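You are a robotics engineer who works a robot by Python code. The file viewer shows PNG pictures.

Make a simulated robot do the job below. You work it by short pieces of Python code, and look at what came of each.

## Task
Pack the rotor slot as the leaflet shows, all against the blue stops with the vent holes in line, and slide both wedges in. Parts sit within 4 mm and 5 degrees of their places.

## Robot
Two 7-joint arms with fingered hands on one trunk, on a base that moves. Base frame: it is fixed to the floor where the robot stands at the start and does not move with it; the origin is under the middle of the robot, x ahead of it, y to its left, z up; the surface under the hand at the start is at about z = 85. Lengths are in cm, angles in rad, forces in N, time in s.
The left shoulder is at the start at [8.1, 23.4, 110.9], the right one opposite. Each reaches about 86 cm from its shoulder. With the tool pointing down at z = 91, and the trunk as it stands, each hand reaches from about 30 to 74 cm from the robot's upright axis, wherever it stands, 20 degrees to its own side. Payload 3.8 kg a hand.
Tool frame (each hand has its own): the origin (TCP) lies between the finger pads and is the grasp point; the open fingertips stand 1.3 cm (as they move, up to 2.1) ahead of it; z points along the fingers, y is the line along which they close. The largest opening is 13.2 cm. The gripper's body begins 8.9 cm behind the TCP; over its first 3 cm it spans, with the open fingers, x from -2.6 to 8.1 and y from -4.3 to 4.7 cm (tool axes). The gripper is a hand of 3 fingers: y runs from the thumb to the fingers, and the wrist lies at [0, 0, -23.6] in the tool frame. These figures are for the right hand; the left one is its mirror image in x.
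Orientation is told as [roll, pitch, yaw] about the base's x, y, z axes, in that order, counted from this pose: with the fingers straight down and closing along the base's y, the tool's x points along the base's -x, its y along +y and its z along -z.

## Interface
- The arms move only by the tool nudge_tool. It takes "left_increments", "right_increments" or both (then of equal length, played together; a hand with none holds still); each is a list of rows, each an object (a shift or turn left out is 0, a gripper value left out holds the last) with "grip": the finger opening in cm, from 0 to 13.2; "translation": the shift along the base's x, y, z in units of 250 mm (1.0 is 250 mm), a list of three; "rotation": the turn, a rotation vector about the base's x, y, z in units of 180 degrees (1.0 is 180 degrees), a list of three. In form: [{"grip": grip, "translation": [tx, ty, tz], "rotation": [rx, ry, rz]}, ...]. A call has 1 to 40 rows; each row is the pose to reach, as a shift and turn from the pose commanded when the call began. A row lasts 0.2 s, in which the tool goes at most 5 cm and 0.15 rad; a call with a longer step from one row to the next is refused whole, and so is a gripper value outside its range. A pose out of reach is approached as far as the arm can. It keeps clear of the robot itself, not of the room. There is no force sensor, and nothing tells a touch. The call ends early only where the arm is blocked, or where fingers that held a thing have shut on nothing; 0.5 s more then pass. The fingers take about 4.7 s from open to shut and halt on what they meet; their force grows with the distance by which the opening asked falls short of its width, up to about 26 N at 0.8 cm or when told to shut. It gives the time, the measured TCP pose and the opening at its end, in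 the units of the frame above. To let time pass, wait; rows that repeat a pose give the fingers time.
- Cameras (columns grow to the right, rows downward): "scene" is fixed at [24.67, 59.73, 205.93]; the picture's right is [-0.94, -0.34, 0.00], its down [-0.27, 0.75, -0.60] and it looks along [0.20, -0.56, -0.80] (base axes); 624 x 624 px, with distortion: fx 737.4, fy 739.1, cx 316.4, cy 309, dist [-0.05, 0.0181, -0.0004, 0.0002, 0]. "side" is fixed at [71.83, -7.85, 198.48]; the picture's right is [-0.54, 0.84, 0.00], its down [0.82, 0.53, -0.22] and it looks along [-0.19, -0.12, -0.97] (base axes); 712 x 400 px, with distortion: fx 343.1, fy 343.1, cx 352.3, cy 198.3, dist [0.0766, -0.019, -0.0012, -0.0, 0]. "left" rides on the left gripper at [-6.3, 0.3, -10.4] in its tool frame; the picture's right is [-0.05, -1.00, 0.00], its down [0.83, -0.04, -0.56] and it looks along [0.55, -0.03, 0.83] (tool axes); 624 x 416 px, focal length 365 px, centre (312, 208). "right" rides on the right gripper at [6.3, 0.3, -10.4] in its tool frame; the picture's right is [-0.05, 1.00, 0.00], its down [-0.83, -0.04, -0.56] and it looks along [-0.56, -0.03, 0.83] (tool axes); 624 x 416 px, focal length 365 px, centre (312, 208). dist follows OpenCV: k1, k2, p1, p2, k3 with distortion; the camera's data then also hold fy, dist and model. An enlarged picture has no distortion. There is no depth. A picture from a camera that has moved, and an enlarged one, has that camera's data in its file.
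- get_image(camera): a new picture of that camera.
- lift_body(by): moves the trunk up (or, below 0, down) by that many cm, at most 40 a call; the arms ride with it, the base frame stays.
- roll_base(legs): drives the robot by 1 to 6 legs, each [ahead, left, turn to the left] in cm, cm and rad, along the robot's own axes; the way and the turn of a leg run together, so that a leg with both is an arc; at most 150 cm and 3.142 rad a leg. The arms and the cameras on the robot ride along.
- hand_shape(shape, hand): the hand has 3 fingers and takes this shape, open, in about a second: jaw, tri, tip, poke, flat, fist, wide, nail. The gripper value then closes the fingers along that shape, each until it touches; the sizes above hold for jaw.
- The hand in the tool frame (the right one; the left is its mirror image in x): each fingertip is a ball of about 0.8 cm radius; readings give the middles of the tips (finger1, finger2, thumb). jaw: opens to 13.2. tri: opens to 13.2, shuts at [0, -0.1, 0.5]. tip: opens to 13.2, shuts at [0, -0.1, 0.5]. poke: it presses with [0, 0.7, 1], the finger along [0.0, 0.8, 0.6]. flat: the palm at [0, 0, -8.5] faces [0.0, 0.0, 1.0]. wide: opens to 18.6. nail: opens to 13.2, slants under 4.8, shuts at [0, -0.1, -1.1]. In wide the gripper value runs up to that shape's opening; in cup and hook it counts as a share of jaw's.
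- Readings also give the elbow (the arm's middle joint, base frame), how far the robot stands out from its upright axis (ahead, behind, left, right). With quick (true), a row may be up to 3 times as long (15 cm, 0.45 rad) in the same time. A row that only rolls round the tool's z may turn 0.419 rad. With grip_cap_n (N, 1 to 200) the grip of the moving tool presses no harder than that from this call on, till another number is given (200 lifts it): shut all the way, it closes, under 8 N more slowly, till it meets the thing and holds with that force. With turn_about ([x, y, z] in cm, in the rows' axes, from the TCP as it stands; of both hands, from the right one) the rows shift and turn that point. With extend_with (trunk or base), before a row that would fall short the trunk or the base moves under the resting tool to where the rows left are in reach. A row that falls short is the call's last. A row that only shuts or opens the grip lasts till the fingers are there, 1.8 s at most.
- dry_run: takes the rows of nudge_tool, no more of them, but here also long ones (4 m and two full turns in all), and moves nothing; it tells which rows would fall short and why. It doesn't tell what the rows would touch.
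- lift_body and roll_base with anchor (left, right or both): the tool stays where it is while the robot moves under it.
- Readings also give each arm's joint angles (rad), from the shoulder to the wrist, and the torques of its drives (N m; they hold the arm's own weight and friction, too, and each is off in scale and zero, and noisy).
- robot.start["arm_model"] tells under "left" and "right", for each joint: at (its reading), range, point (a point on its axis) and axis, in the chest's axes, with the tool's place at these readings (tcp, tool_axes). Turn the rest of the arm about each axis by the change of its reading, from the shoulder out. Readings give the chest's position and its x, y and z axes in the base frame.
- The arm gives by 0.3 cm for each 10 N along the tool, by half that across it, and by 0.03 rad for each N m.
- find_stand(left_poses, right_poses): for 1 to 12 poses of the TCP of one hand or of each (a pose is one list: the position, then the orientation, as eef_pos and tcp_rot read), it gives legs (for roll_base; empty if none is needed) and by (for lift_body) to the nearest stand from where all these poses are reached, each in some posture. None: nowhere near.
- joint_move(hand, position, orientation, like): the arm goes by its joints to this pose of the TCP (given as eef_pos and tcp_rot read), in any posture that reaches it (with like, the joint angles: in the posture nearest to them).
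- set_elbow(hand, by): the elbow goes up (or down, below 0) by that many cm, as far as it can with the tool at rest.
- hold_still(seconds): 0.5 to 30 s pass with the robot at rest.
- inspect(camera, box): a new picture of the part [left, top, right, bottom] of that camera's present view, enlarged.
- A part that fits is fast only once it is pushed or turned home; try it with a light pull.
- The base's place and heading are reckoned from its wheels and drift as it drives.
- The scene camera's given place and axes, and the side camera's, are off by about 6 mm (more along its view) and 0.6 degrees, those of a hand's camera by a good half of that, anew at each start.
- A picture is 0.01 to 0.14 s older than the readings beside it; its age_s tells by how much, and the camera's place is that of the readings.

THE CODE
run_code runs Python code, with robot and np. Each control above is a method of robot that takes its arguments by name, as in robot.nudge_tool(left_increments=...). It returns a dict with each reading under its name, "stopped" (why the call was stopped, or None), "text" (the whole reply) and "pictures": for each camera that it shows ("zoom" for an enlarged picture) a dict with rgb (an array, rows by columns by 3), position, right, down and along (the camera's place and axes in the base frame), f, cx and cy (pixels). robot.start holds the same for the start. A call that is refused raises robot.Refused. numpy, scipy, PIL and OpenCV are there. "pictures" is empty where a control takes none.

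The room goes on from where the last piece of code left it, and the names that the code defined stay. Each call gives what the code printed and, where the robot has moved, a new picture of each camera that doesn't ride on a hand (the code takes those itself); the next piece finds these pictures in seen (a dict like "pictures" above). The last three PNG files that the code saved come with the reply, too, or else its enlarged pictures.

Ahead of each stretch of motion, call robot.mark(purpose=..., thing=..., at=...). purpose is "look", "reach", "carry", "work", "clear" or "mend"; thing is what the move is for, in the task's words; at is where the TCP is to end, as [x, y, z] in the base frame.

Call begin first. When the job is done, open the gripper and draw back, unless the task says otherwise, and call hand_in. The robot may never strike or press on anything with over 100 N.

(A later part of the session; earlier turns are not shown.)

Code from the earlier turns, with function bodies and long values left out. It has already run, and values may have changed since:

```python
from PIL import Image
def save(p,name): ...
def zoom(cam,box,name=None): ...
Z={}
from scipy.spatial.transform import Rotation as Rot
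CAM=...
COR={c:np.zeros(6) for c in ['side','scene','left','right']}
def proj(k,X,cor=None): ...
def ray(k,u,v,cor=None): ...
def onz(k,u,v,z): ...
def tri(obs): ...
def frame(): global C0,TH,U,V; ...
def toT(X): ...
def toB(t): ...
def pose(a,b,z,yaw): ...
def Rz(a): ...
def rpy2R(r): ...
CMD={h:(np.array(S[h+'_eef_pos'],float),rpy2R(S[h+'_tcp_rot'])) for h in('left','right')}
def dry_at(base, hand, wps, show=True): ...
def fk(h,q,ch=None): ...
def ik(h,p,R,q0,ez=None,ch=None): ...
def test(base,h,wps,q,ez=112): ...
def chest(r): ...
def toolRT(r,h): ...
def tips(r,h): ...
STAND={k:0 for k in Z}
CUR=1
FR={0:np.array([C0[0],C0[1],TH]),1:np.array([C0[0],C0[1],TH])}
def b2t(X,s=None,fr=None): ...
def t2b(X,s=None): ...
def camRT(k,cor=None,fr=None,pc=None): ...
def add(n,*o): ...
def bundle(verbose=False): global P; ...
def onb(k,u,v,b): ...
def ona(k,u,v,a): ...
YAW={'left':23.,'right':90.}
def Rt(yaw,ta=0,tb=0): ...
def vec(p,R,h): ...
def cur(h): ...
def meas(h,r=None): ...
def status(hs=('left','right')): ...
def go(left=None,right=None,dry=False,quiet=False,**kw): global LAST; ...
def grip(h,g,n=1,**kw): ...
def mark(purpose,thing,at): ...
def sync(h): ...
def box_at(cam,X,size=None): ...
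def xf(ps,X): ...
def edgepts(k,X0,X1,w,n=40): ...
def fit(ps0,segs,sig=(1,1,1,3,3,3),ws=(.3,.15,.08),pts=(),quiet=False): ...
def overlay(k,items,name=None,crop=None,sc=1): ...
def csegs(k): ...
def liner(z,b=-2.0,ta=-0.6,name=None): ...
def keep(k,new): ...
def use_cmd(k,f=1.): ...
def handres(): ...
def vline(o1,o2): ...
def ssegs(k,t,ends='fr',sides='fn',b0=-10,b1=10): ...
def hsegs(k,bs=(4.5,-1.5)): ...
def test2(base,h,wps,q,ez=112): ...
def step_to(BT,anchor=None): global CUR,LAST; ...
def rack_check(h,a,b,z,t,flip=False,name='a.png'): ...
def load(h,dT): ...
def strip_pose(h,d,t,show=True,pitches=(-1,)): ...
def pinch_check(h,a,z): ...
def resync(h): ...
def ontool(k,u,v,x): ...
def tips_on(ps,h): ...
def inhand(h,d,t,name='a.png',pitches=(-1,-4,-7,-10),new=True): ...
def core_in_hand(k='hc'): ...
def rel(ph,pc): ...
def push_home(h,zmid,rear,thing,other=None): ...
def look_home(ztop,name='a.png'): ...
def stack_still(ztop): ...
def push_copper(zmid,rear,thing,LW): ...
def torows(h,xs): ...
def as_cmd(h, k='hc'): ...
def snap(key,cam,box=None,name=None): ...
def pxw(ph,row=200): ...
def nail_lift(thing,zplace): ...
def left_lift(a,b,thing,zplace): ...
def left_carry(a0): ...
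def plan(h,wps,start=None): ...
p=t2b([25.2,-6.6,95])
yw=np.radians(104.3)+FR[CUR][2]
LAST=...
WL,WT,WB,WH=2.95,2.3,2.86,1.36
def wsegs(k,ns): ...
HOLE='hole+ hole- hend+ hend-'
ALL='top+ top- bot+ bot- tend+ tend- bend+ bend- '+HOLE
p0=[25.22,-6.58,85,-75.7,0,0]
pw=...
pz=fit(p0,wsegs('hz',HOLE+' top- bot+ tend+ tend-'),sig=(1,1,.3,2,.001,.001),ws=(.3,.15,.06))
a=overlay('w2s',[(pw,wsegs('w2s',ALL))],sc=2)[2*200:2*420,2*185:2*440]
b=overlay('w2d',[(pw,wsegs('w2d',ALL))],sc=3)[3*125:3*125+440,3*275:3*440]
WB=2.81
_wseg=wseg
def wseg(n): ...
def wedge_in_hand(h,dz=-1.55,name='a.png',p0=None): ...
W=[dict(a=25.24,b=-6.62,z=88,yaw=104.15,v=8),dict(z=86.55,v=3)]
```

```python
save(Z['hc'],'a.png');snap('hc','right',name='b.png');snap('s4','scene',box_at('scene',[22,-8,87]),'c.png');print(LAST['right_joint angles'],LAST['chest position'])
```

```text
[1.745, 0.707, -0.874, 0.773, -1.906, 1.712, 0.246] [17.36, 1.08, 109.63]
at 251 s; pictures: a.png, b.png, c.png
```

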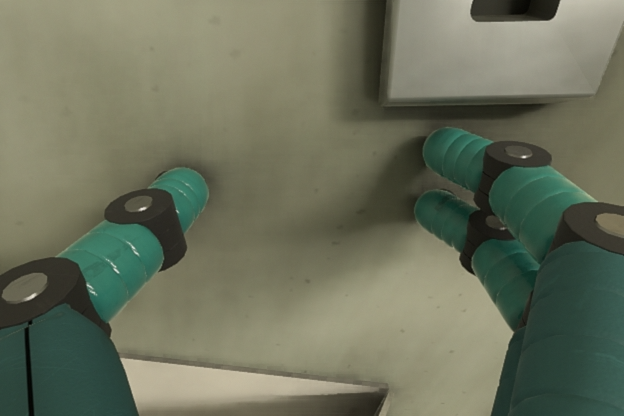

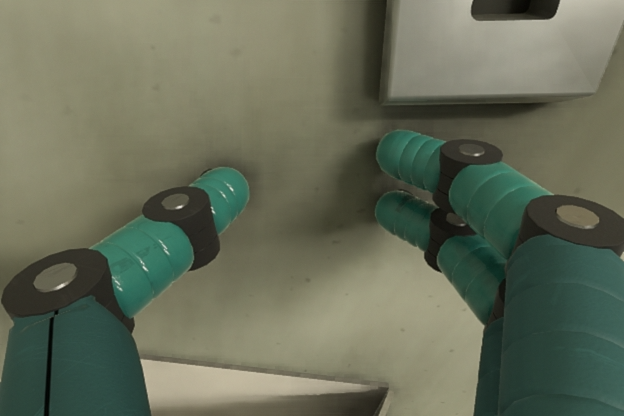

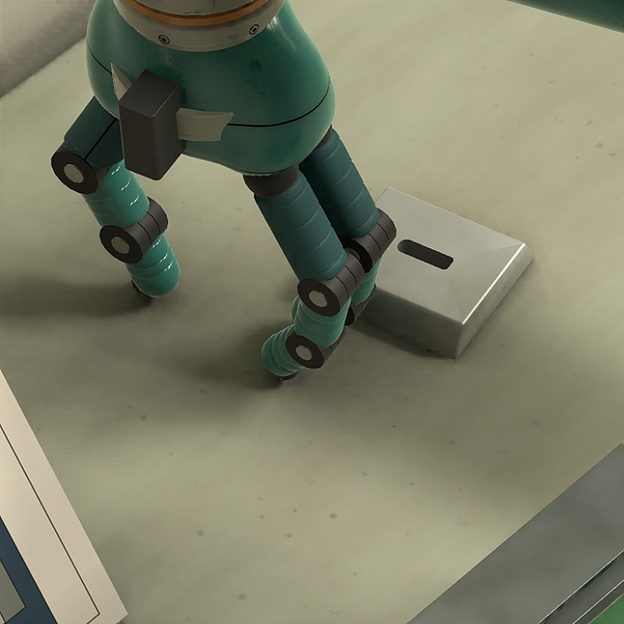

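```python
c0=onz('s4',426,254.5,86.36);print(c0)
pw=fit([c0[0],c0[1],85,-75.7,0,0],wsegs('s4',HOLE+' top+ bend-'),sig=(1,1,.001,3,.001,.001),ws=(.2,.1,.06),quiet=True);print(pw)
mark('mend','first wedge',[pw[0],pw[1],86.55])
W=[dict(z=89,v=8,r=1),dict(a=pw[0]+0.02,b=pw[1]-0.04,yaw=pw[3]+179.85,z=88.8,g=7.3,v=10)]
assert go(right=W,dry=True);go(right=W)
p=wedge_in_hand('right',p0=pw+[0,0,.1,0,0,0])
```

```text
[ 21.34 -13.12  86.36]
[ 21.42 -13.11  85.   -77.01   0.    -0.  ]
9 rows: ['every row is in reach']
["right joints allow a turn about the tool's z of: [2.618, -3.316]"]
right cmd [ 21.44 -13.15  88.8  102.84  -0.     0.     7.3 ] meas-cmd [-0.02 -0.12 -0.02  0.05  0.19 -0.07] w 7.19 
  tips [[17.46, -15.39, 88.29], [16.88, -13.03, 88.24], [25.8, -12.33, 88.36]] elbow [ -5. -27. 107.]
wedge [ 21.47 -13.09  85.15 -77.25  -1.95  -0.25] rel [ 0.03  0.06 -3.65]
at 253 s; pictures: scene, side, a.png
```

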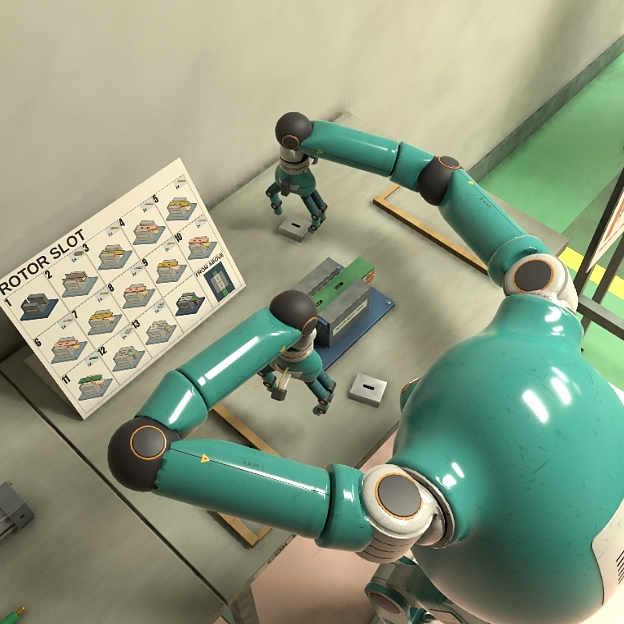

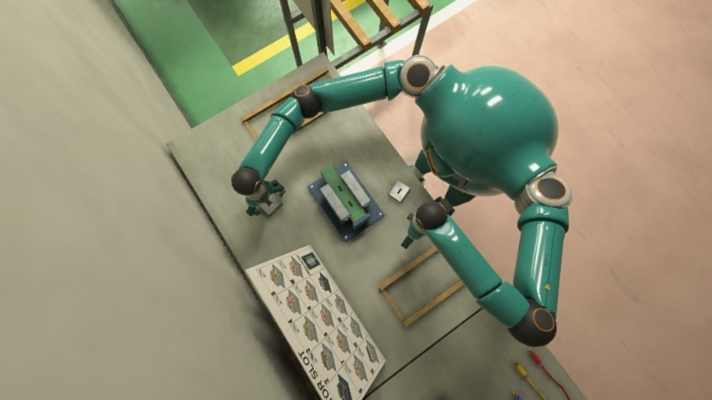

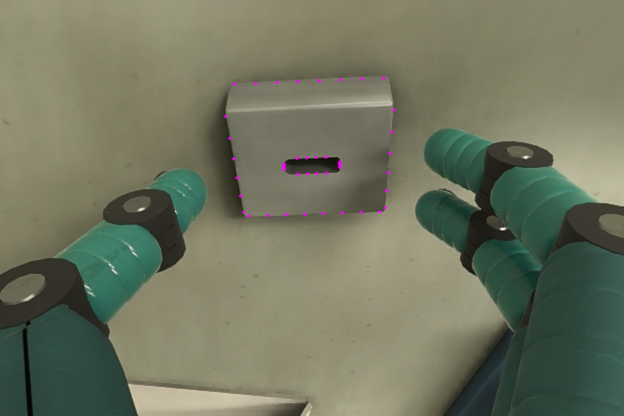

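```python
def hole_dark(p):
    u,v=proj('hc',xf(p,[0,0,WH]));u2,v2=proj('hc',xf(p,[1.2,0,WH]));I=Z['hc']['rgb'].astype(float);r=I[int(v)-3:int(v)+4,int(u)-10:int(u)+10].mean()/I[int(v2)-3:int(v2)+4,int(u2)-10:int(u2)+10].mean();print('hole',round(r,2));return r<0.75
go(right=[dict(b=-13.1,z=86.55,v=3.5)],quiet=True);p=wedge_in_hand('right',name=None);assert hole_dark(p)
grip('right',4.4,grip_cap_n=20)
assert 5.3<LAST['right_gripper_width']<6.0
pw0=wedge_in_hand('right',name=None);REL0=pw0-np.r_[cur('right')[:4],0,0];HREF=Z['hc']['rgb']
mark('carry','first wedge',[0,-9.3,94.7])
go(right=[dict(z=88.3,v=2.5)]);pw=wedge_in_hand('right');print(tips_on(pw,'right'))
```

```text
["right joints allow a turn about the tool's z of: [2.793, -3.316]"]
wedge [ 21.39 -13.15  85.12 -77.2   -1.74  -0.11] rel [-0.05 -0.05 -1.43]
hole 0.45
["right joints allow a turn about the tool's z of: [2.793, -3.316]"]
right cmd [ 21.44 -13.1   86.55 102.84  -0.     0.     4.4 ] meas-cmd [ 0.04 -0.01  0.1   0.05  0.19 -0.07] w 5.45 
  tips [[18.21, -15.06, 86.14], [17.79, -12.72, 86.14], [24.88, -12.36, 86.28]] elbow [ -5. -27. 106.]
wedge [ 21.4  -13.25  85.25 -76.67  -2.76   0.24] rel [-0.03 -0.15 -1.3 ]
["right joints allow a turn about the tool's z of: [2.793, -3.316]"]
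right cmd [ 21.44 -13.1   88.3  102.84  -0.     0.     4.4 ] meas-cmd [ 0.08  0.06  0.08  0.05  0.19 -0.07] w 5.39 
  tips [[18.44, -14.99, 87.85], [17.84, -12.56, 87.83], [24.97, -12.21, 87.96]] elbow [ -5. -27. 106.]
wedge [ 21.45 -13.23  86.98 -76.17  -2.44   0.26] rel [ 0.01 -0.13 -1.32]
[[1.02, -3.36, 0.78], [-1.48, -3.36, 0.86], [-0.11, 3.65, 1.04]]
at 257 s; pictures: scene, side, a.png
```

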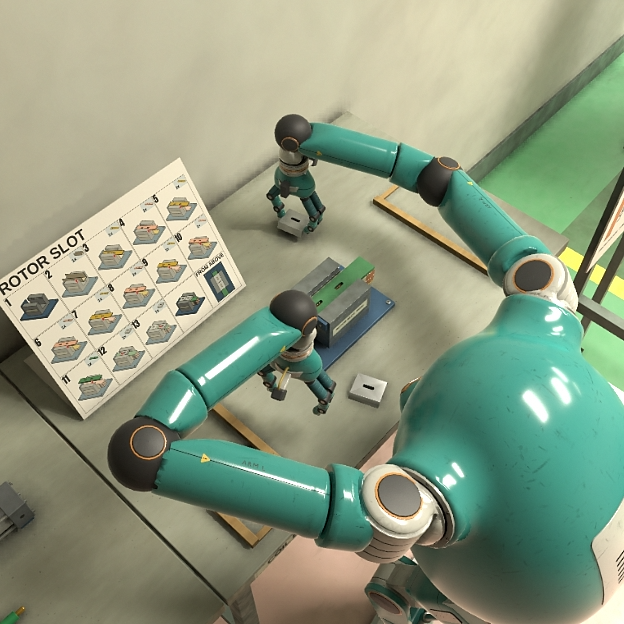

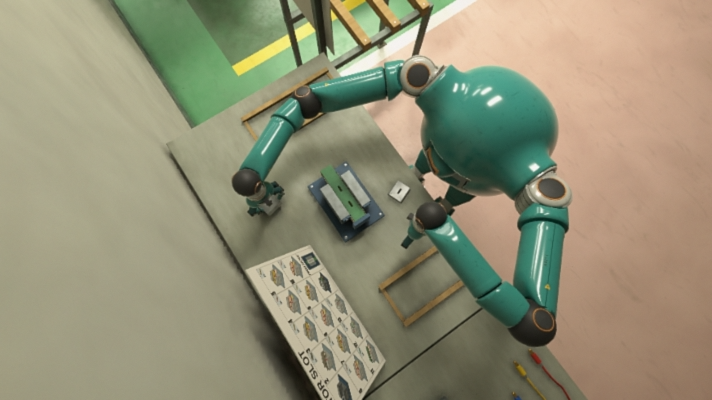

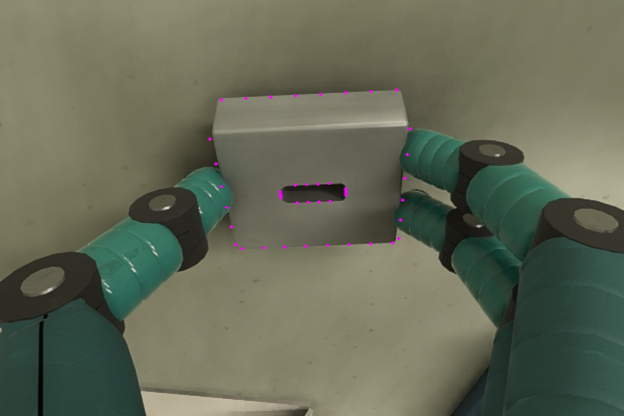

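```python
W=[dict(a=18,b=-12.5,z=96.8,yaw=120,v=10,r=3),dict(a=0.5,b=-9.7,z=96.5,yaw=179,v=12,r=1.2),dict(a=-0.1,b=-9.5,z=94.7,yaw=179.5,v=4)]
assert go(right=W+[dict(b=3)],dry=True);go(right=W)
pw=wedge_in_hand('right');snap('s4','scene',box_at('scene',[0,-7,94]),'b.png');snap('d5','side',box_at('side',[0,-7,94],.7),'c.png')
```

```text
21 rows: ['every row is in reach']
["right joints allow a turn about the tool's z of: [3.316, -2.618]"]
right cmd [ -0.1  -9.5  94.7 179.5  -0.    0.    4.4] meas-cmd [-0.13 -0.   -0.03 -0.18 -0.23  0.17] w 5.38 
  tips [[0.94, -12.96, 94.16], [-1.56, -12.97, 94.14], [-0.22, -5.96, 94.23]] elbow [-12. -37. 114.]
wedge [ 0.06 -9.42 93.39 -1.94  3.53 -3.29] rel [ 0.16  0.08 -1.31]
at 261 s; pictures: scene, side, a.png, b.png, c.png
```

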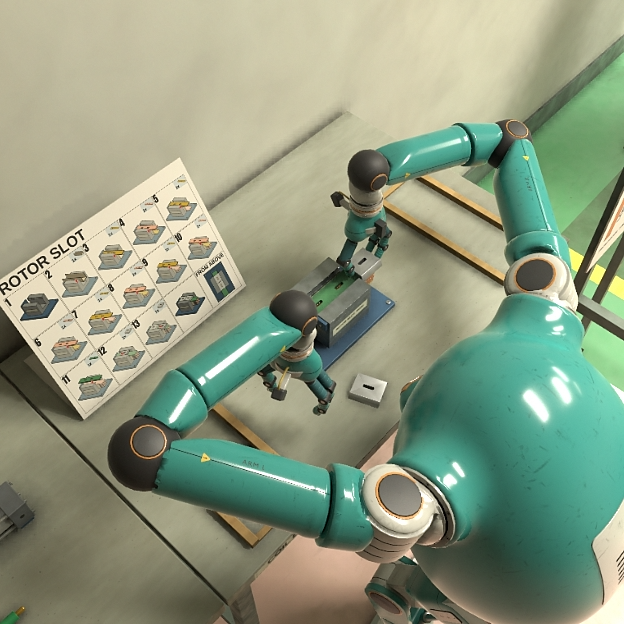

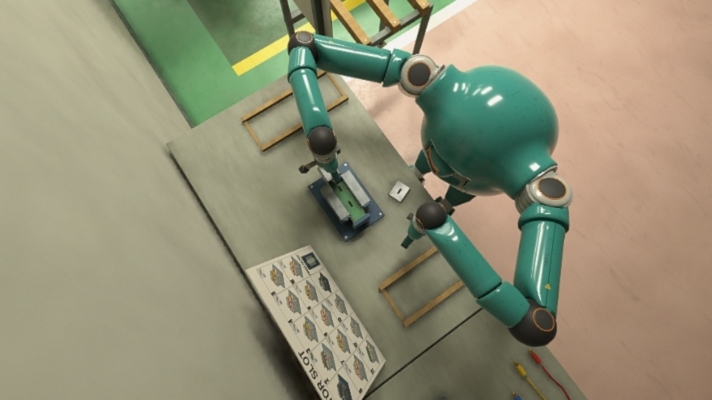

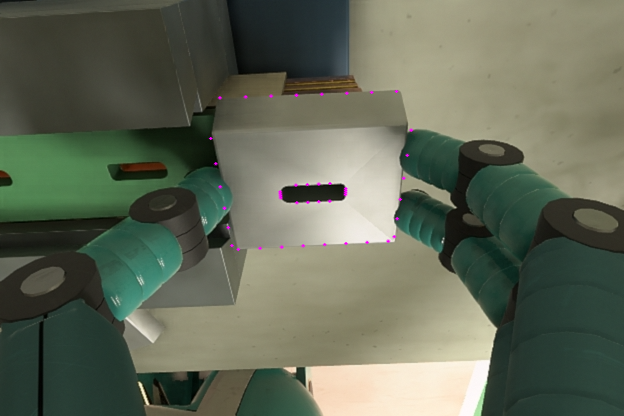

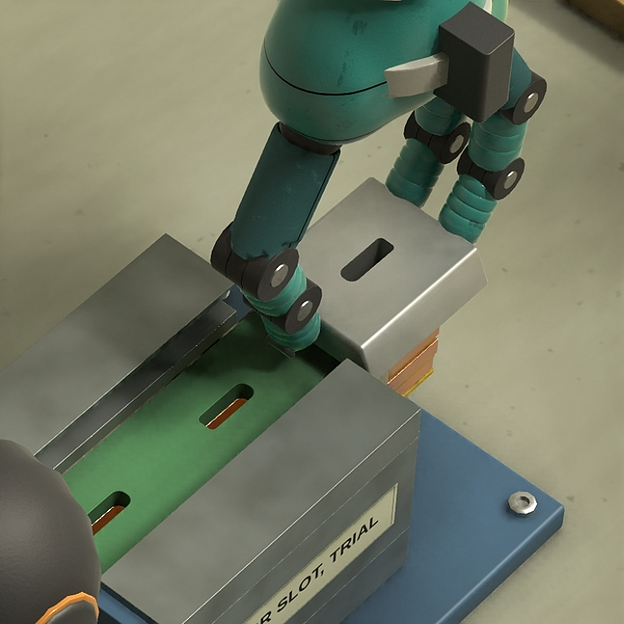

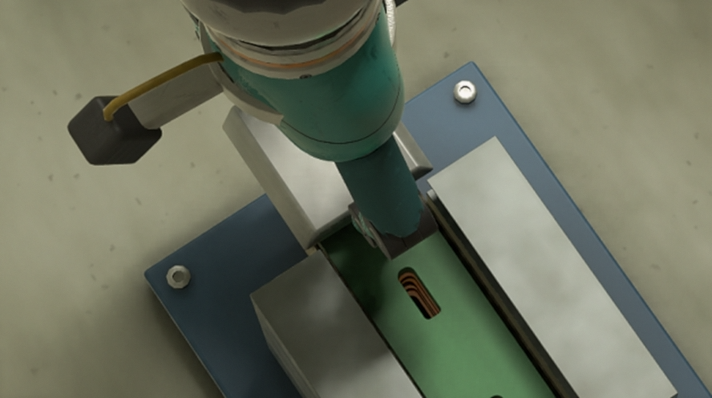

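```python
def register(k,segs,sig):
    # move the picture's camera so that the core lies at its nominal place
    pc=fit([0,0,94.4,0,0,0],segs,sig=sig,ws=(.3,.15,.06),quiet=True)
    Rc=Rot.from_euler('XYZ',[pc[4],pc[5],pc[3]],degrees=True).as_matrix();R,t=camRT(k);R2=Rc.T@R;t2=Rc.T@(t-pc[:3])+[0,0,94.4]
    s=STAND[k] if CAM[k] in('left','right') else 0;c=COR[CAM[k]];Rb=Rz(FR[s][2])@R2@Rot.from_rotvec(c[3:]).as_matrix().T
    Z[k]=dict(Z[k],position=t2b(t2,s)-Rb@c[:3],right=Rb[:,0],down=Rb[:,1],along=Rb[:,2]);return pc
CH_=[('hc',a,b) for a,b in [((5.5,-6,0),(5.5,-1,0)),((2.41,-6,0),(2.41,0,0)),((5.5,-6,0),(2.41,-6,0)),((-5.5,-6,0),(-5.5,-3.5,0)),((-5.5,-6,0),(-3,-6,0)),((5.5,-6,-1.42),(3,-6,-1.42)),((-2.41,-0.5,0),(-2.41,2,0))]]
def wedge_at_mouth(p0):
    snap('hc','right');snap('s4','scene',box_at('scene',[0,-7,94]));snap('d5','side',box_at('side',[0,-7,94],.7))
    print(register('hc',CH_,(1,1,1,1,.3,.3)),register('s4',[('s4',a,b) for a,b in[((5.5,-6,0),(5.5,1,0)),((-5.5,-6,0),(-5.5,4,0)),((-2.41,-6,0),(-2.41,5,0)),((-5.5,-6,0),(-2.4,-6,0)),((5.5,-6,0),(3,-6,0))]],(1,1,.001,.3,.001,.001)),
      register('d5',[('d5',a,b) for a,b in[((5.5,-6,0),(5.5,-1,0)),((-5.5,-6,0),(-5.5,5,0)),((-2.41,-6,0),(-2.41,3,0)),((-5.5,-6,0),(-2.4,-6,0)),((5.5,-6,0),(3,-6,0))]],(1,1,.001,.3,.001,.001)))
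    G={'hc':wsegs('hc',HOLE+' bot+ top+'),'s4':wsegs('s4',HOLE+' tend- top- tend+')+[('s4',(WT,-2.75,WH),(WT,0,WH)),('s4',(-WB,-2.75,.03),(-WB,1.5,.03))],'d5':wsegs('d5','bot+')+[('d5',(2.6,WL,0),(.8,WL,0)),('d5',(-WB,.5,.03),(-WB,2.75,.03))]}
    for ks in(('s4','d5'),('s4','hc'),('s4','d5','hc')):
        p=fit(p0,sum((G[k] for k in ks),[]),sig=(1,1,1,3,3,3),ws=(.2,.12,.06),quiet=True);print(ks,p,'front corners',xf(p,[[WB,WL,0],[-WB,WL,0]]).round(2).tolist())
    a=overlay('hc',[(p,wsegs('hc',ALL)),([0,0,94.4,0,0,0],CH_)],sc=2)[:640,280:860];b=overlay('s4',[(p,wsegs('s4',ALL))],sc=2)[260:900,440:1000]
    Image.fromarray(np.hstack([a,b])).save('a.png');overlay('d5',[(p,wsegs('d5',ALL))],'b.png');return p
pm=wedge_at_mouth([-0.1,-9.45,93.2,-0.7,0,0])
```

```text
[-0.01  0.01 94.52  0.09 -0.64 -1.02] [ 0.03  0.02 94.4   0.02  0.    0.  ] [-0.   -0.01 94.4  -0.07  0.   -0.  ]
('s4', 'd5') [-0.24 -9.53 93.12  0.06 -0.14  1.47] front corners [[2.57, -6.58, 93.04], [-3.05, -6.58, 93.18]]
('s4', 'hc') [-0.15 -9.53 93.03 -1.03  0.25  0.38] front corners [[2.72, -6.63, 93.02], [-2.9, -6.53, 93.06]]
('s4', 'd5', 'hc') [-0.16 -9.52 93.03 -0.32  0.59  0.87] front corners [[2.66, -6.59, 93.02], [-2.96, -6.56, 93.1]]
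at 261 s; pictures: a.png, b.png
```

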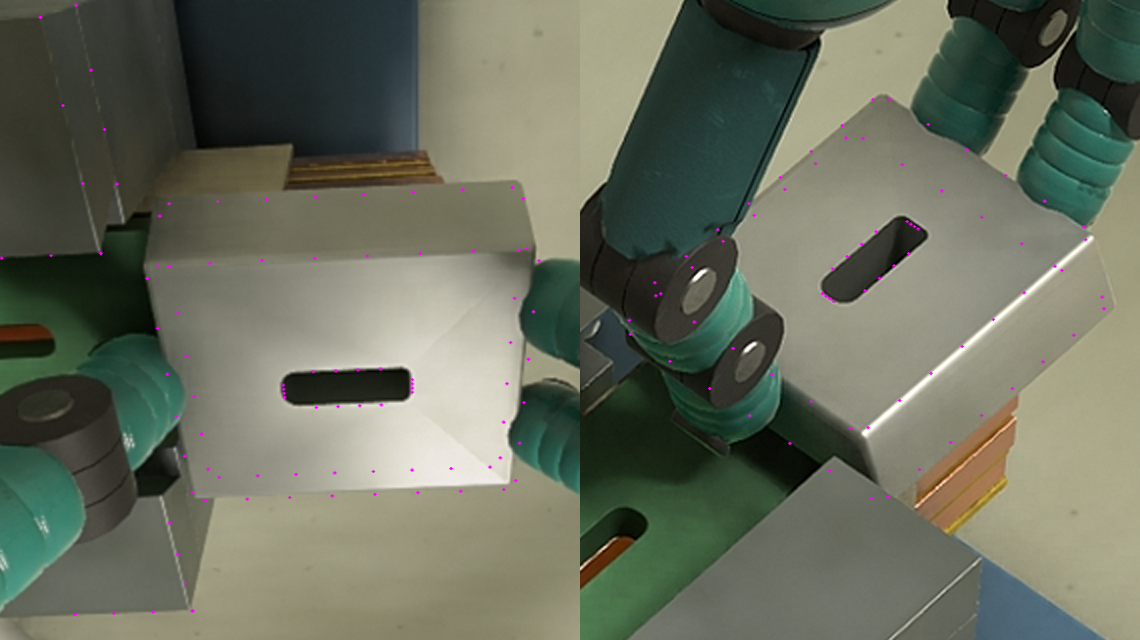

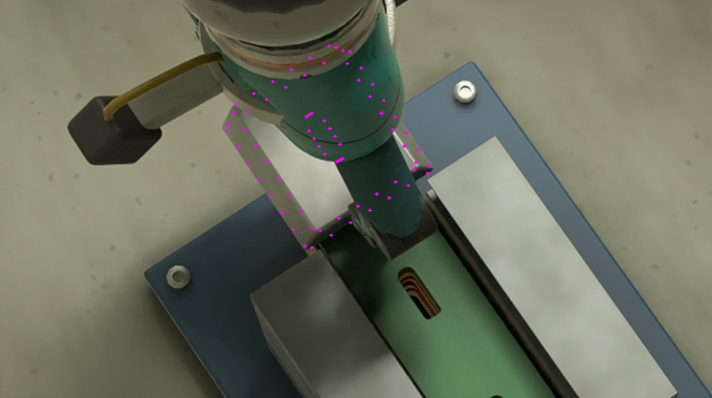

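```python
WB=2.85;WH=1.4
c=cur('right');go(right=[dict(a=c[0]+0.16,b=c[1]+0.3,z=c[2]+0.12,yaw=c[3]+0.4,tb=-0.5,v=1.5)])
pm=wedge_at_mouth([0,-9.2,93.12,0,0,0.3])
```

```text
["right joints allow a turn about the tool's z of: [3.316, -2.618]"]
right cmd [  0.06  -9.2   94.82 179.9   -0.    -0.5    4.4 ] meas-cmd [ 0.15  0.04  0.05 -0.06 -0.29  0.04] w 5.38 
  tips [[1.41, -12.61, 94.38], [-1.09, -12.64, 94.33], [0.18, -5.61, 94.42]] elbow [-11. -36. 114.]
[-0.05 -0.02 94.46 -0.07 -0.5  -0.78] [ 0.03  0.02 94.4   0.01  0.    0.  ] [-0.01 -0.01 94.4  -0.04  0.   -0.  ]
('s4', 'd5') [ 0.07 -9.25 93.13  0.76  0.25  0.54] front corners [[2.88, -6.26, 93.12], [-2.82, -6.34, 93.17]]
('s4', 'hc') [ 0.1  -9.19 93.16 -0.74  0.49 -0.84] front corners [[2.99, -6.28, 93.23], [-2.71, -6.2, 93.14]]
('s4', 'd5', 'hc') [ 0.09 -9.19 93.16 -0.23  0.53 -0.26] front corners [[2.95, -6.25, 93.2], [-2.75, -6.23, 93.18]]
at 262 s; pictures: scene, side, a.png, b.png
```

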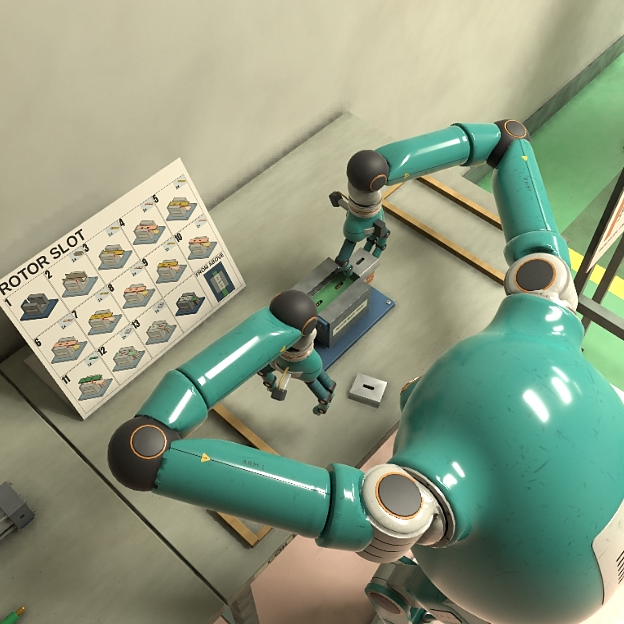

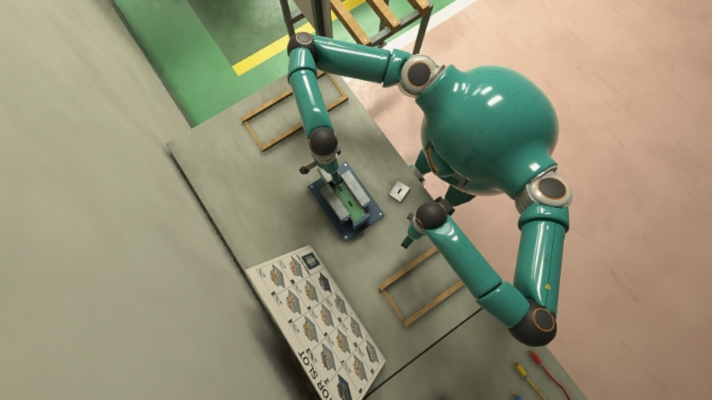

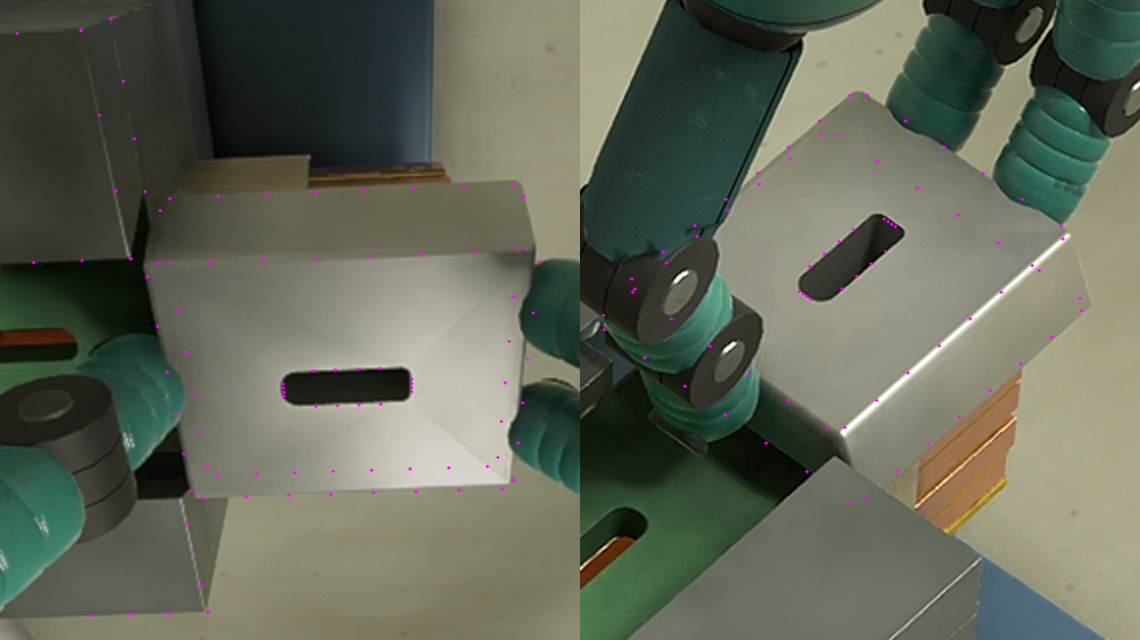

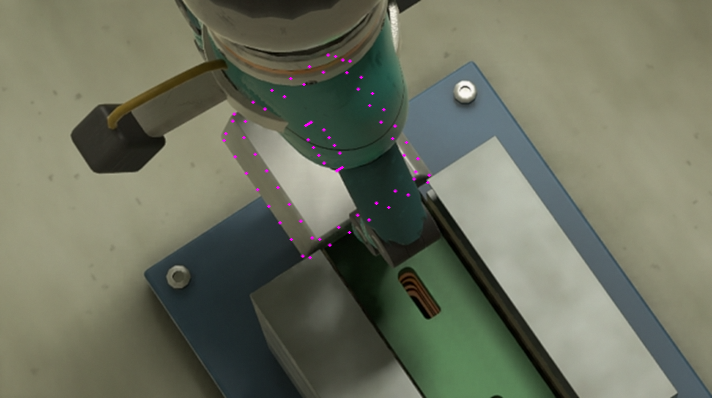

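```python
c=cur('right');T0=np.array(LAST['right_joint torques']);F0=np.array(LAST['right_fingertips'])
go(right=[dict(a=c[0]-0.08,b=c[1]+0.05,z=c[2]-0.08,v=0.4),dict(b=c[1]+0.65,v=0.9)]);print(np.array(LAST['right_joint torques'])-T0,np.array(LAST['right_fingertips'])-F0)
snap('hc','right');snap('s4','scene',box_at('scene',[0,-7,94]))
Image.fromarray(np.hstack([overlay('hc',[],sc=2)[:640,280:860],overlay('s4',[],sc=2)[260:900,440:1000]])).save('a.png')
```

```text
["right joints allow a turn about the tool's z of: [3.316, -2.618]"]
right cmd [ -0.02  -8.55  94.74 179.9   -0.    -0.5    4.4 ] meas-cmd [-0.02  0.03  0.01 -0.06 -0.29  0.04] w 5.38 
  tips [[1.16, -11.96, 94.26], [-1.34, -12.0, 94.21], [-0.07, -4.97, 94.3]] elbow [-11. -36. 114.]
[ 0.67  0.05  0.1  -0.23  0.06 -0.12 -0.02] [[0. 0. 0.]
 [0. 0. 0.]
 [0. 0. 0.]]
at 264 s; pictures: scene, side, a.png
```

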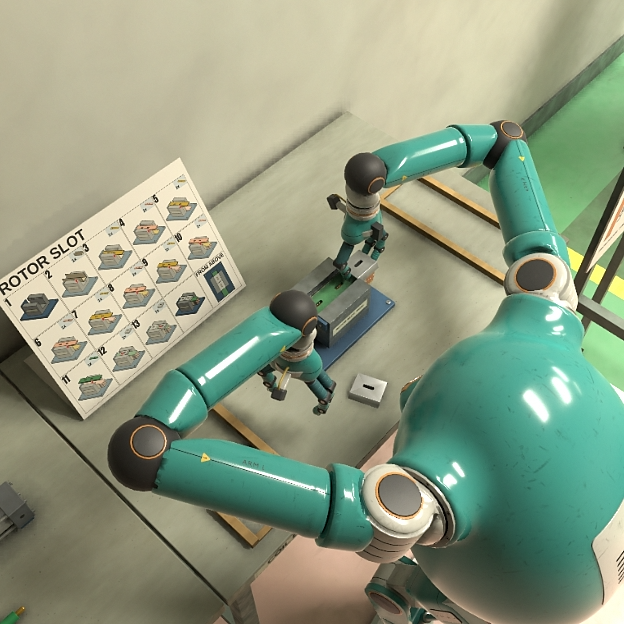

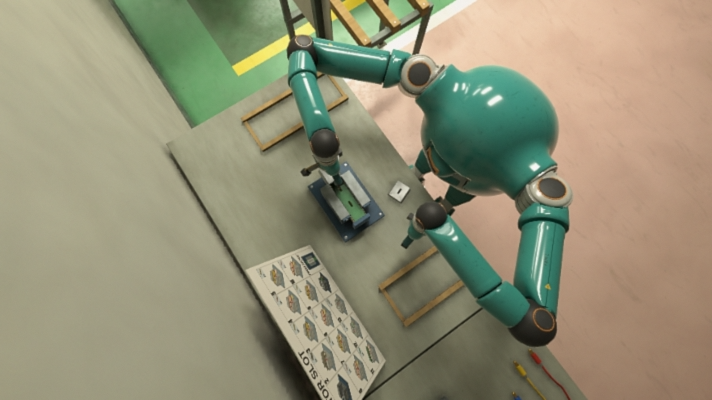

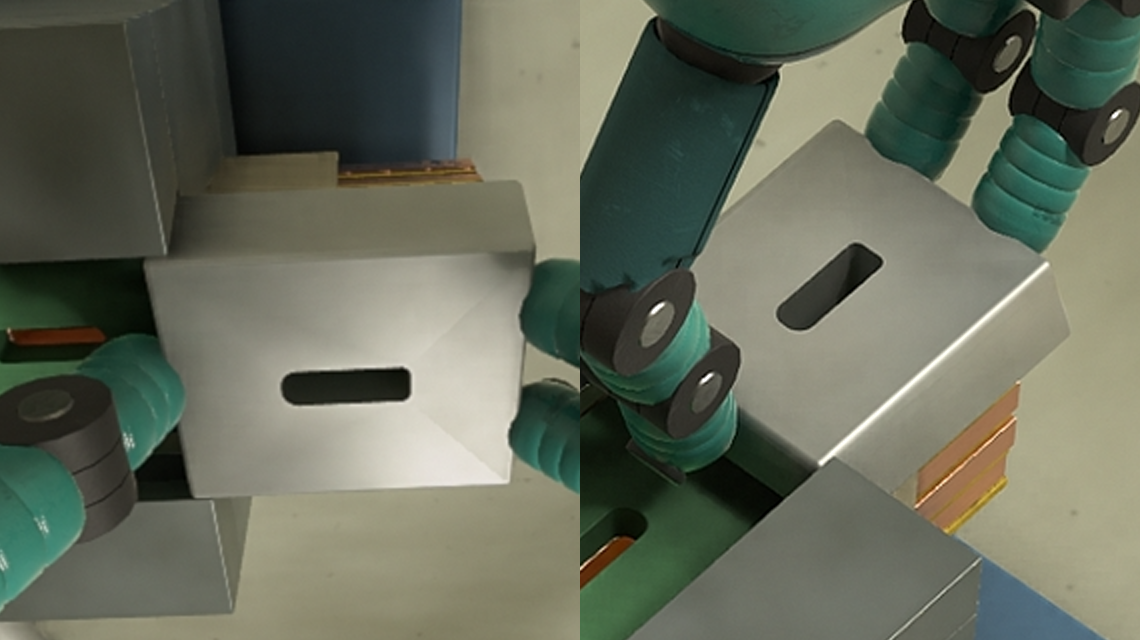

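```python
mark('work','first wedge',[0,3.1,94.7])
go(right=[dict(b=-3.5,z=94.7,v=3)],quiet=True);e=meas('right')-cur('right')[:6];print(e,np.array(LAST['right_joint torques'])-T0)
assert abs(e[1])<0.35 and np.abs(np.array(LAST['right_fingertips'])-F0).max()<0.35
go(right=[dict(b=2.4,v=3),dict(b=3.2,v=1.2)]);print(np.array(LAST['right_joint torques'])-T0,np.array(LAST['right_fingertips'])-F0)
snap('hc','right',name='a.png');snap('d5','side',box_at('side',[0,3,94],.7),'b.png')
```

```text
["right joints allow a turn about the tool's z of: [3.142, -2.793]"]
[-0.04 -0.09  0.06 -0.06 -0.29  0.04] [ 1.44 -0.36  0.56  0.16  0.2  -0.03 -0.03]
["right joints allow a turn about the tool's z of: [2.967, -2.967]"]
right cmd [ -0.02   3.2   94.7  179.9   -0.    -0.5    4.4 ] meas-cmd [-0.   -0.09  0.   -0.06 -0.29  0.04] w 5.38 
  tips [[1.18, -0.33, 94.21], [-1.32, -0.36, 94.16], [-0.05, 6.66, 94.25]] elbow [ -4. -26. 113.]
[ 3.1  -1.52  0.71 -0.4   0.01 -0.38 -0.05] [[0. 0. 0.]
 [0. 0. 0.]
 [0. 0. 0.]]
at 269 s; pictures: scene, side, a.png, b.png
```

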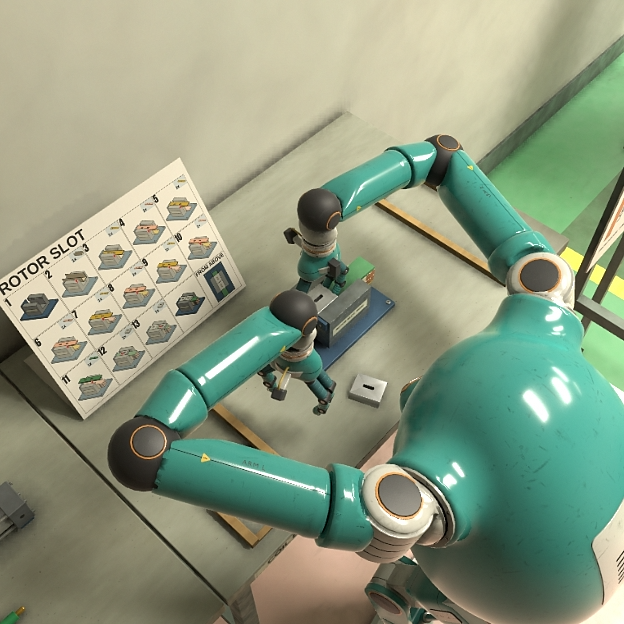

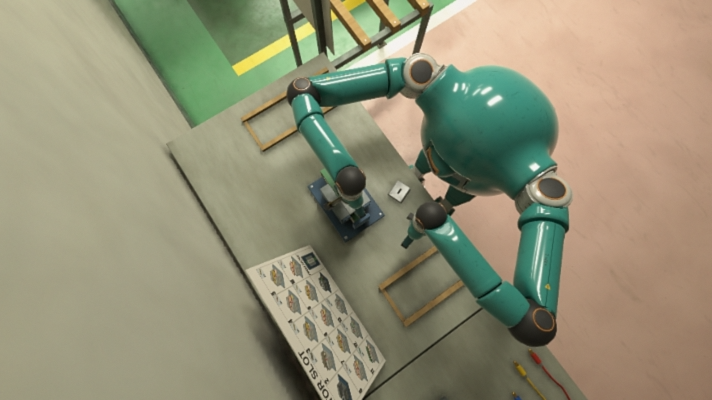

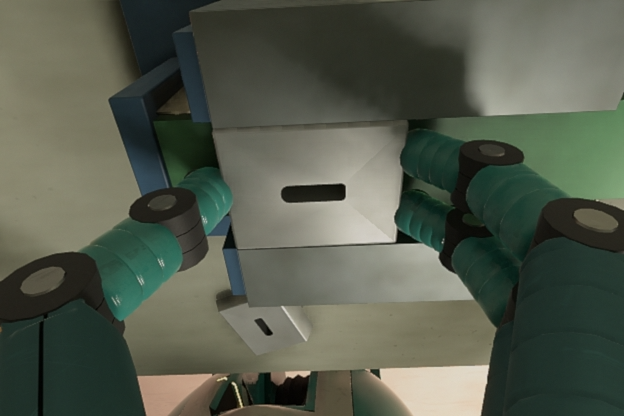

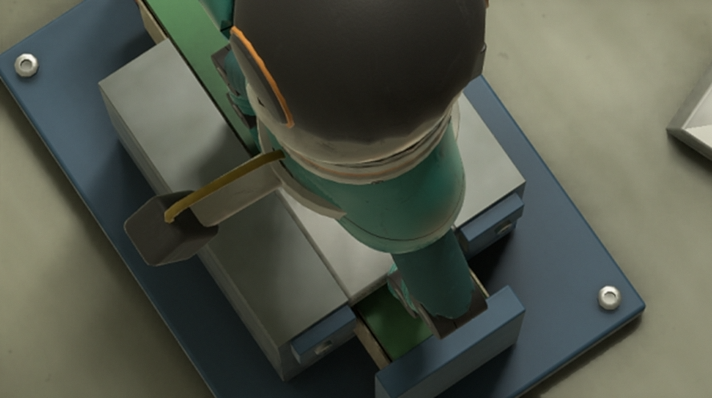

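```python
mark('clear','first wedge',[0,3.1,98])
grip('right',7.2,quiet=True)
snap('w1s','scene',box_at('scene',[-16.7,7.5,86]));snap('w1d','side',box_at('side',[-16.7,7.5,86]))
PW1=fit([-16.73,7.5,85,-69,0,0],wsegs('w1s',HOLE+' top+ tend+')+wsegs('w1d',HOLE+' tend- tend+ bot- bot+'),sig=(1,1,.001,2,.001,.001),ws=(.15,.1,.06),quiet=True);print(PW1)
a1,b1,y1=PW1[0],PW1[1],PW1[3]+180
RW=[dict(z=98,tb=0,v=10,r=1.5),dict(a=-13,b=7,z=96,yaw=125,r=3),dict(a=a1,b=b1,z=89,yaw=y1),dict(z=86.55)]
go(left=[dict(a=-5,b=36,z=96)],right=RW+[dict(z=90),dict(a=-12,b=6,z=97),dict(a=0,b=-9.5,yaw=180),dict(z=94.7)],dry=True)
go(right=[dict(z=98,tb=0,v=10,r=1.5),dict(a=3,b=-30)],left=[dict(b=20.9,v=.07),dict(a=a1,b=b1,z=89,yaw=y1),dict(z=86.55),dict(z=90),dict(a=-12,b=6,z=97),dict(a=0,b=-9.5,yaw=180),dict(z=94.7)],dry=True)
```

```text
["right joints allow a turn about the tool's z of: [2.967, -2.967]"]
[-16.74   7.54  85.   -69.59   0.    -0.  ]
27 rows: ['every row is in reach']
28 rows: ['every row is in reach']
at 271 s; pictures: scene, side, 471_zoom.png, 472_zoom.png
```

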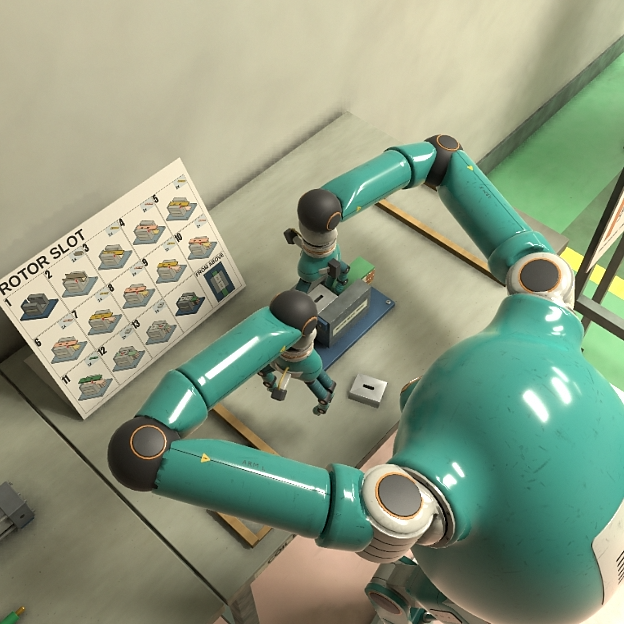

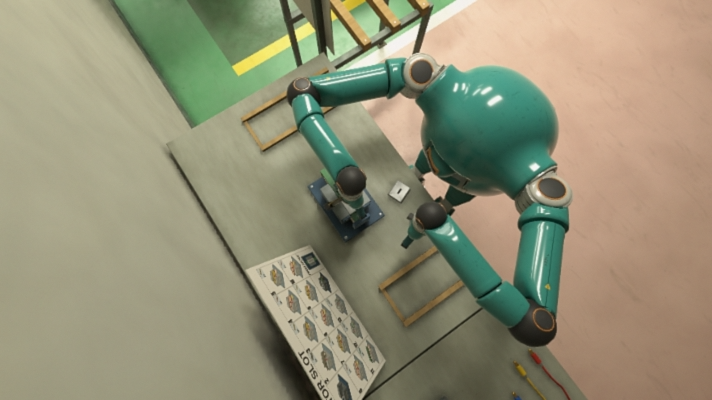

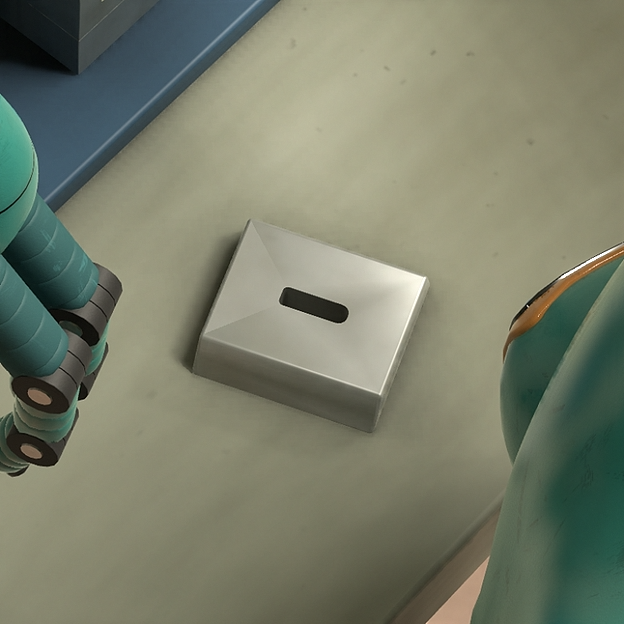

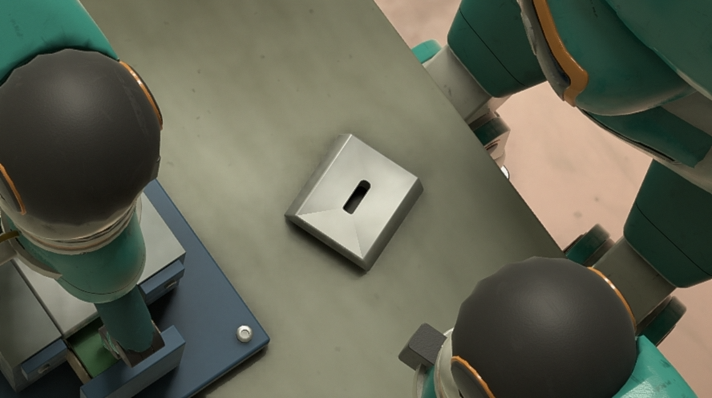

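```python
cf=tri([('w1d',572,103),('w1s',505,355)]);print('chest front',cf,onz('w1d',552,85,cf[2]))
assert cf[0]<-22.5
mark('reach','second wedge',[a1,b1,86.55])
go(left=[dict(a=-6,b=36,z=96,v=16)],right=RW[:3]);print(LAST['right_joint angles'])
p=wedge_in_hand('right',p0=PW1+[0,0,.1,0,0,0]);hole_dark(p)
```

```text
chest front [-25.69  11.2   98.38] [-25.36   9.94  98.38]
["left joints allow a turn about the tool's z of: [4.363, -1.571]", "right joints allow a turn about the tool's z of: [1.222, -4.712]"]
left cmd [ -6.   36.   96.  110.    0.   -0.    7.3] meas-cmd [-0.11 -0.07 -0.02 -0.01  0.09 -0.09] w 7.26 
  tips [[-10.67, 35.54, 95.46], [-9.88, 33.31, 95.39], [-1.86, 37.44, 95.61]] elbow [-24.  60. 120.]
right cmd [-16.74   7.54  89.   110.41  -0.     0.     7.2 ] meas-cmd [-0.11 -0.13  0.09 -0.3   0.    0.  ] w 7.14 
  tips [[-20.56, 4.79, 88.65], [-21.33, 7.07, 88.58], [-12.63, 8.88, 88.68]] elbow [ -2. -19. 113.]
[1.96, 0.792, -1.258, 2.433, -1.482, 1.538, 1.831]
wedge [-16.67   7.64  85.08 -68.89  -0.89   0.24] rel [ 0.06  0.1  -3.92]
hole 0.23
at 274 s; pictures: scene, side, a.png
```

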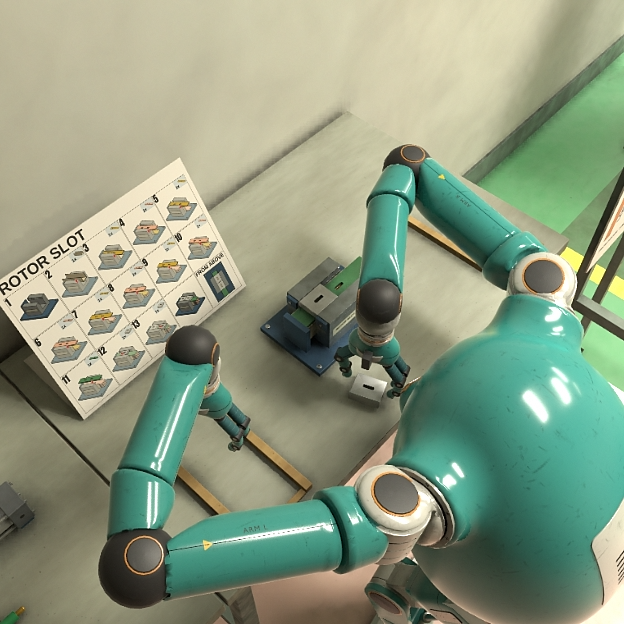

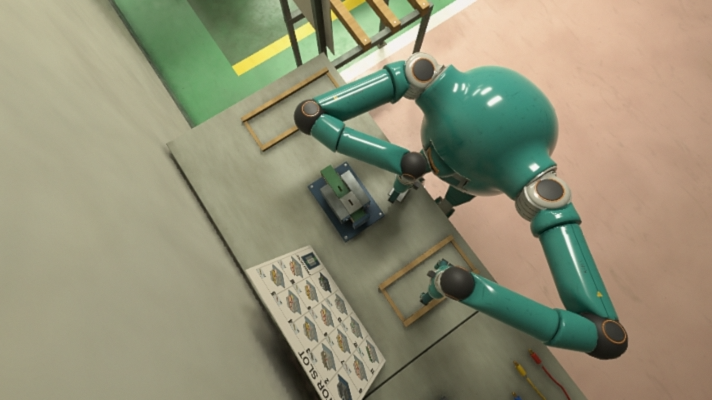

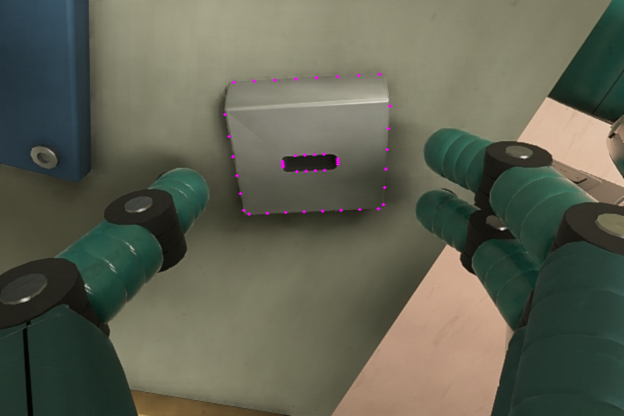

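```python
go(right=[dict(a=-16.69,b=7.62,yaw=110.8,z=86.52,v=3.5)],quiet=True);p=wedge_in_hand('right',name=None);assert hole_dark(p)
grip('right',4.4,grip_cap_n=20,quiet=True)
assert 5.3<LAST['right_gripper_width']<6.0
mark('carry','second wedge',[0,-9.3,94.7])
go(right=[dict(z=88.3,v=2.5)],quiet=True);pw=wedge_in_hand('right',name=None);print(LAST['right_gripper_width'])
assert hole_dark(pw) and abs(pw[2]-88.3+1.38)<0.25 and LAST['right_gripper_width']>5.25
W=[dict(a=-14.5,b=6,z=97,yaw=125,v=10,r=2),dict(a=-4,b=-4,z=97,yaw=165,v=12,r=3),dict(a=-0.3,b=-9.6,z=96.8,yaw=179.9,v=10,r=.8),dict(a=-0.02,b=-9.45,z=94.75,tb=-0.4,v=4)]
assert go(right=W+[dict(b=-5)],dry=True);go(right=W)
pm=wedge_at_mouth([0,-9.45,93.1,0,0,0])
```

```text
["right joints allow a turn about the tool's z of: [1.047, -4.712]"]
wedge [-16.74   7.51  85.09 -69.11  -0.83  -0.35] rel [-0.05 -0.11 -1.43]
hole 0.2
["right joints allow a turn about the tool's z of: [1.047, -4.712]"]
["right joints allow a turn about the tool's z of: [1.222, -4.712]"]
wedge [-16.7    7.46  86.98 -68.99  -1.39  -0.47] rel [-0.01 -0.16 -1.32]
5.43
hole 0.23
20 rows: ['every row is in reach']
["right joints allow a turn about the tool's z of: [3.316, -2.618]"]
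right cmd [ -0.02  -9.45  94.75 179.9   -0.    -0.4    4.4 ] meas-cmd [ 0.14 -0.01 -0.04 -0.    0.06 -0.17] w 5.42 
  tips [[1.38, -13.1, 94.2], [-1.06, -13.07, 94.16], [0.09, -5.99, 94.29]] elbow [-12. -37. 114.]
[-0.1   0.05 94.36  0.03 -1.67 -0.67] [ 0.03  0.02 94.4   0.01  0.    0.  ] [-0.   -0.01 94.4  -0.06  0.   -0.  ]
('s4', 'd5') [ 0.12 -9.64 93.22  1.27 -0.28  0.8 ] front corners [[2.9, -6.62, 93.16], [-2.8, -6.75, 93.24]]
('s4', 'hc') [ 0.23 -9.55 93.19 -0.16  1.65 -2.87] front corners [[3.09, -6.61, 93.42], [-2.61, -6.59, 93.13]]
('s4', 'd5', 'hc') [ 0.16 -9.59 93.21  0.1   0.01  0.02] front corners [[3.01, -6.64, 93.21], [-2.69, -6.65, 93.21]]
at 282 s; pictures: scene, side, a.png, b.png
```

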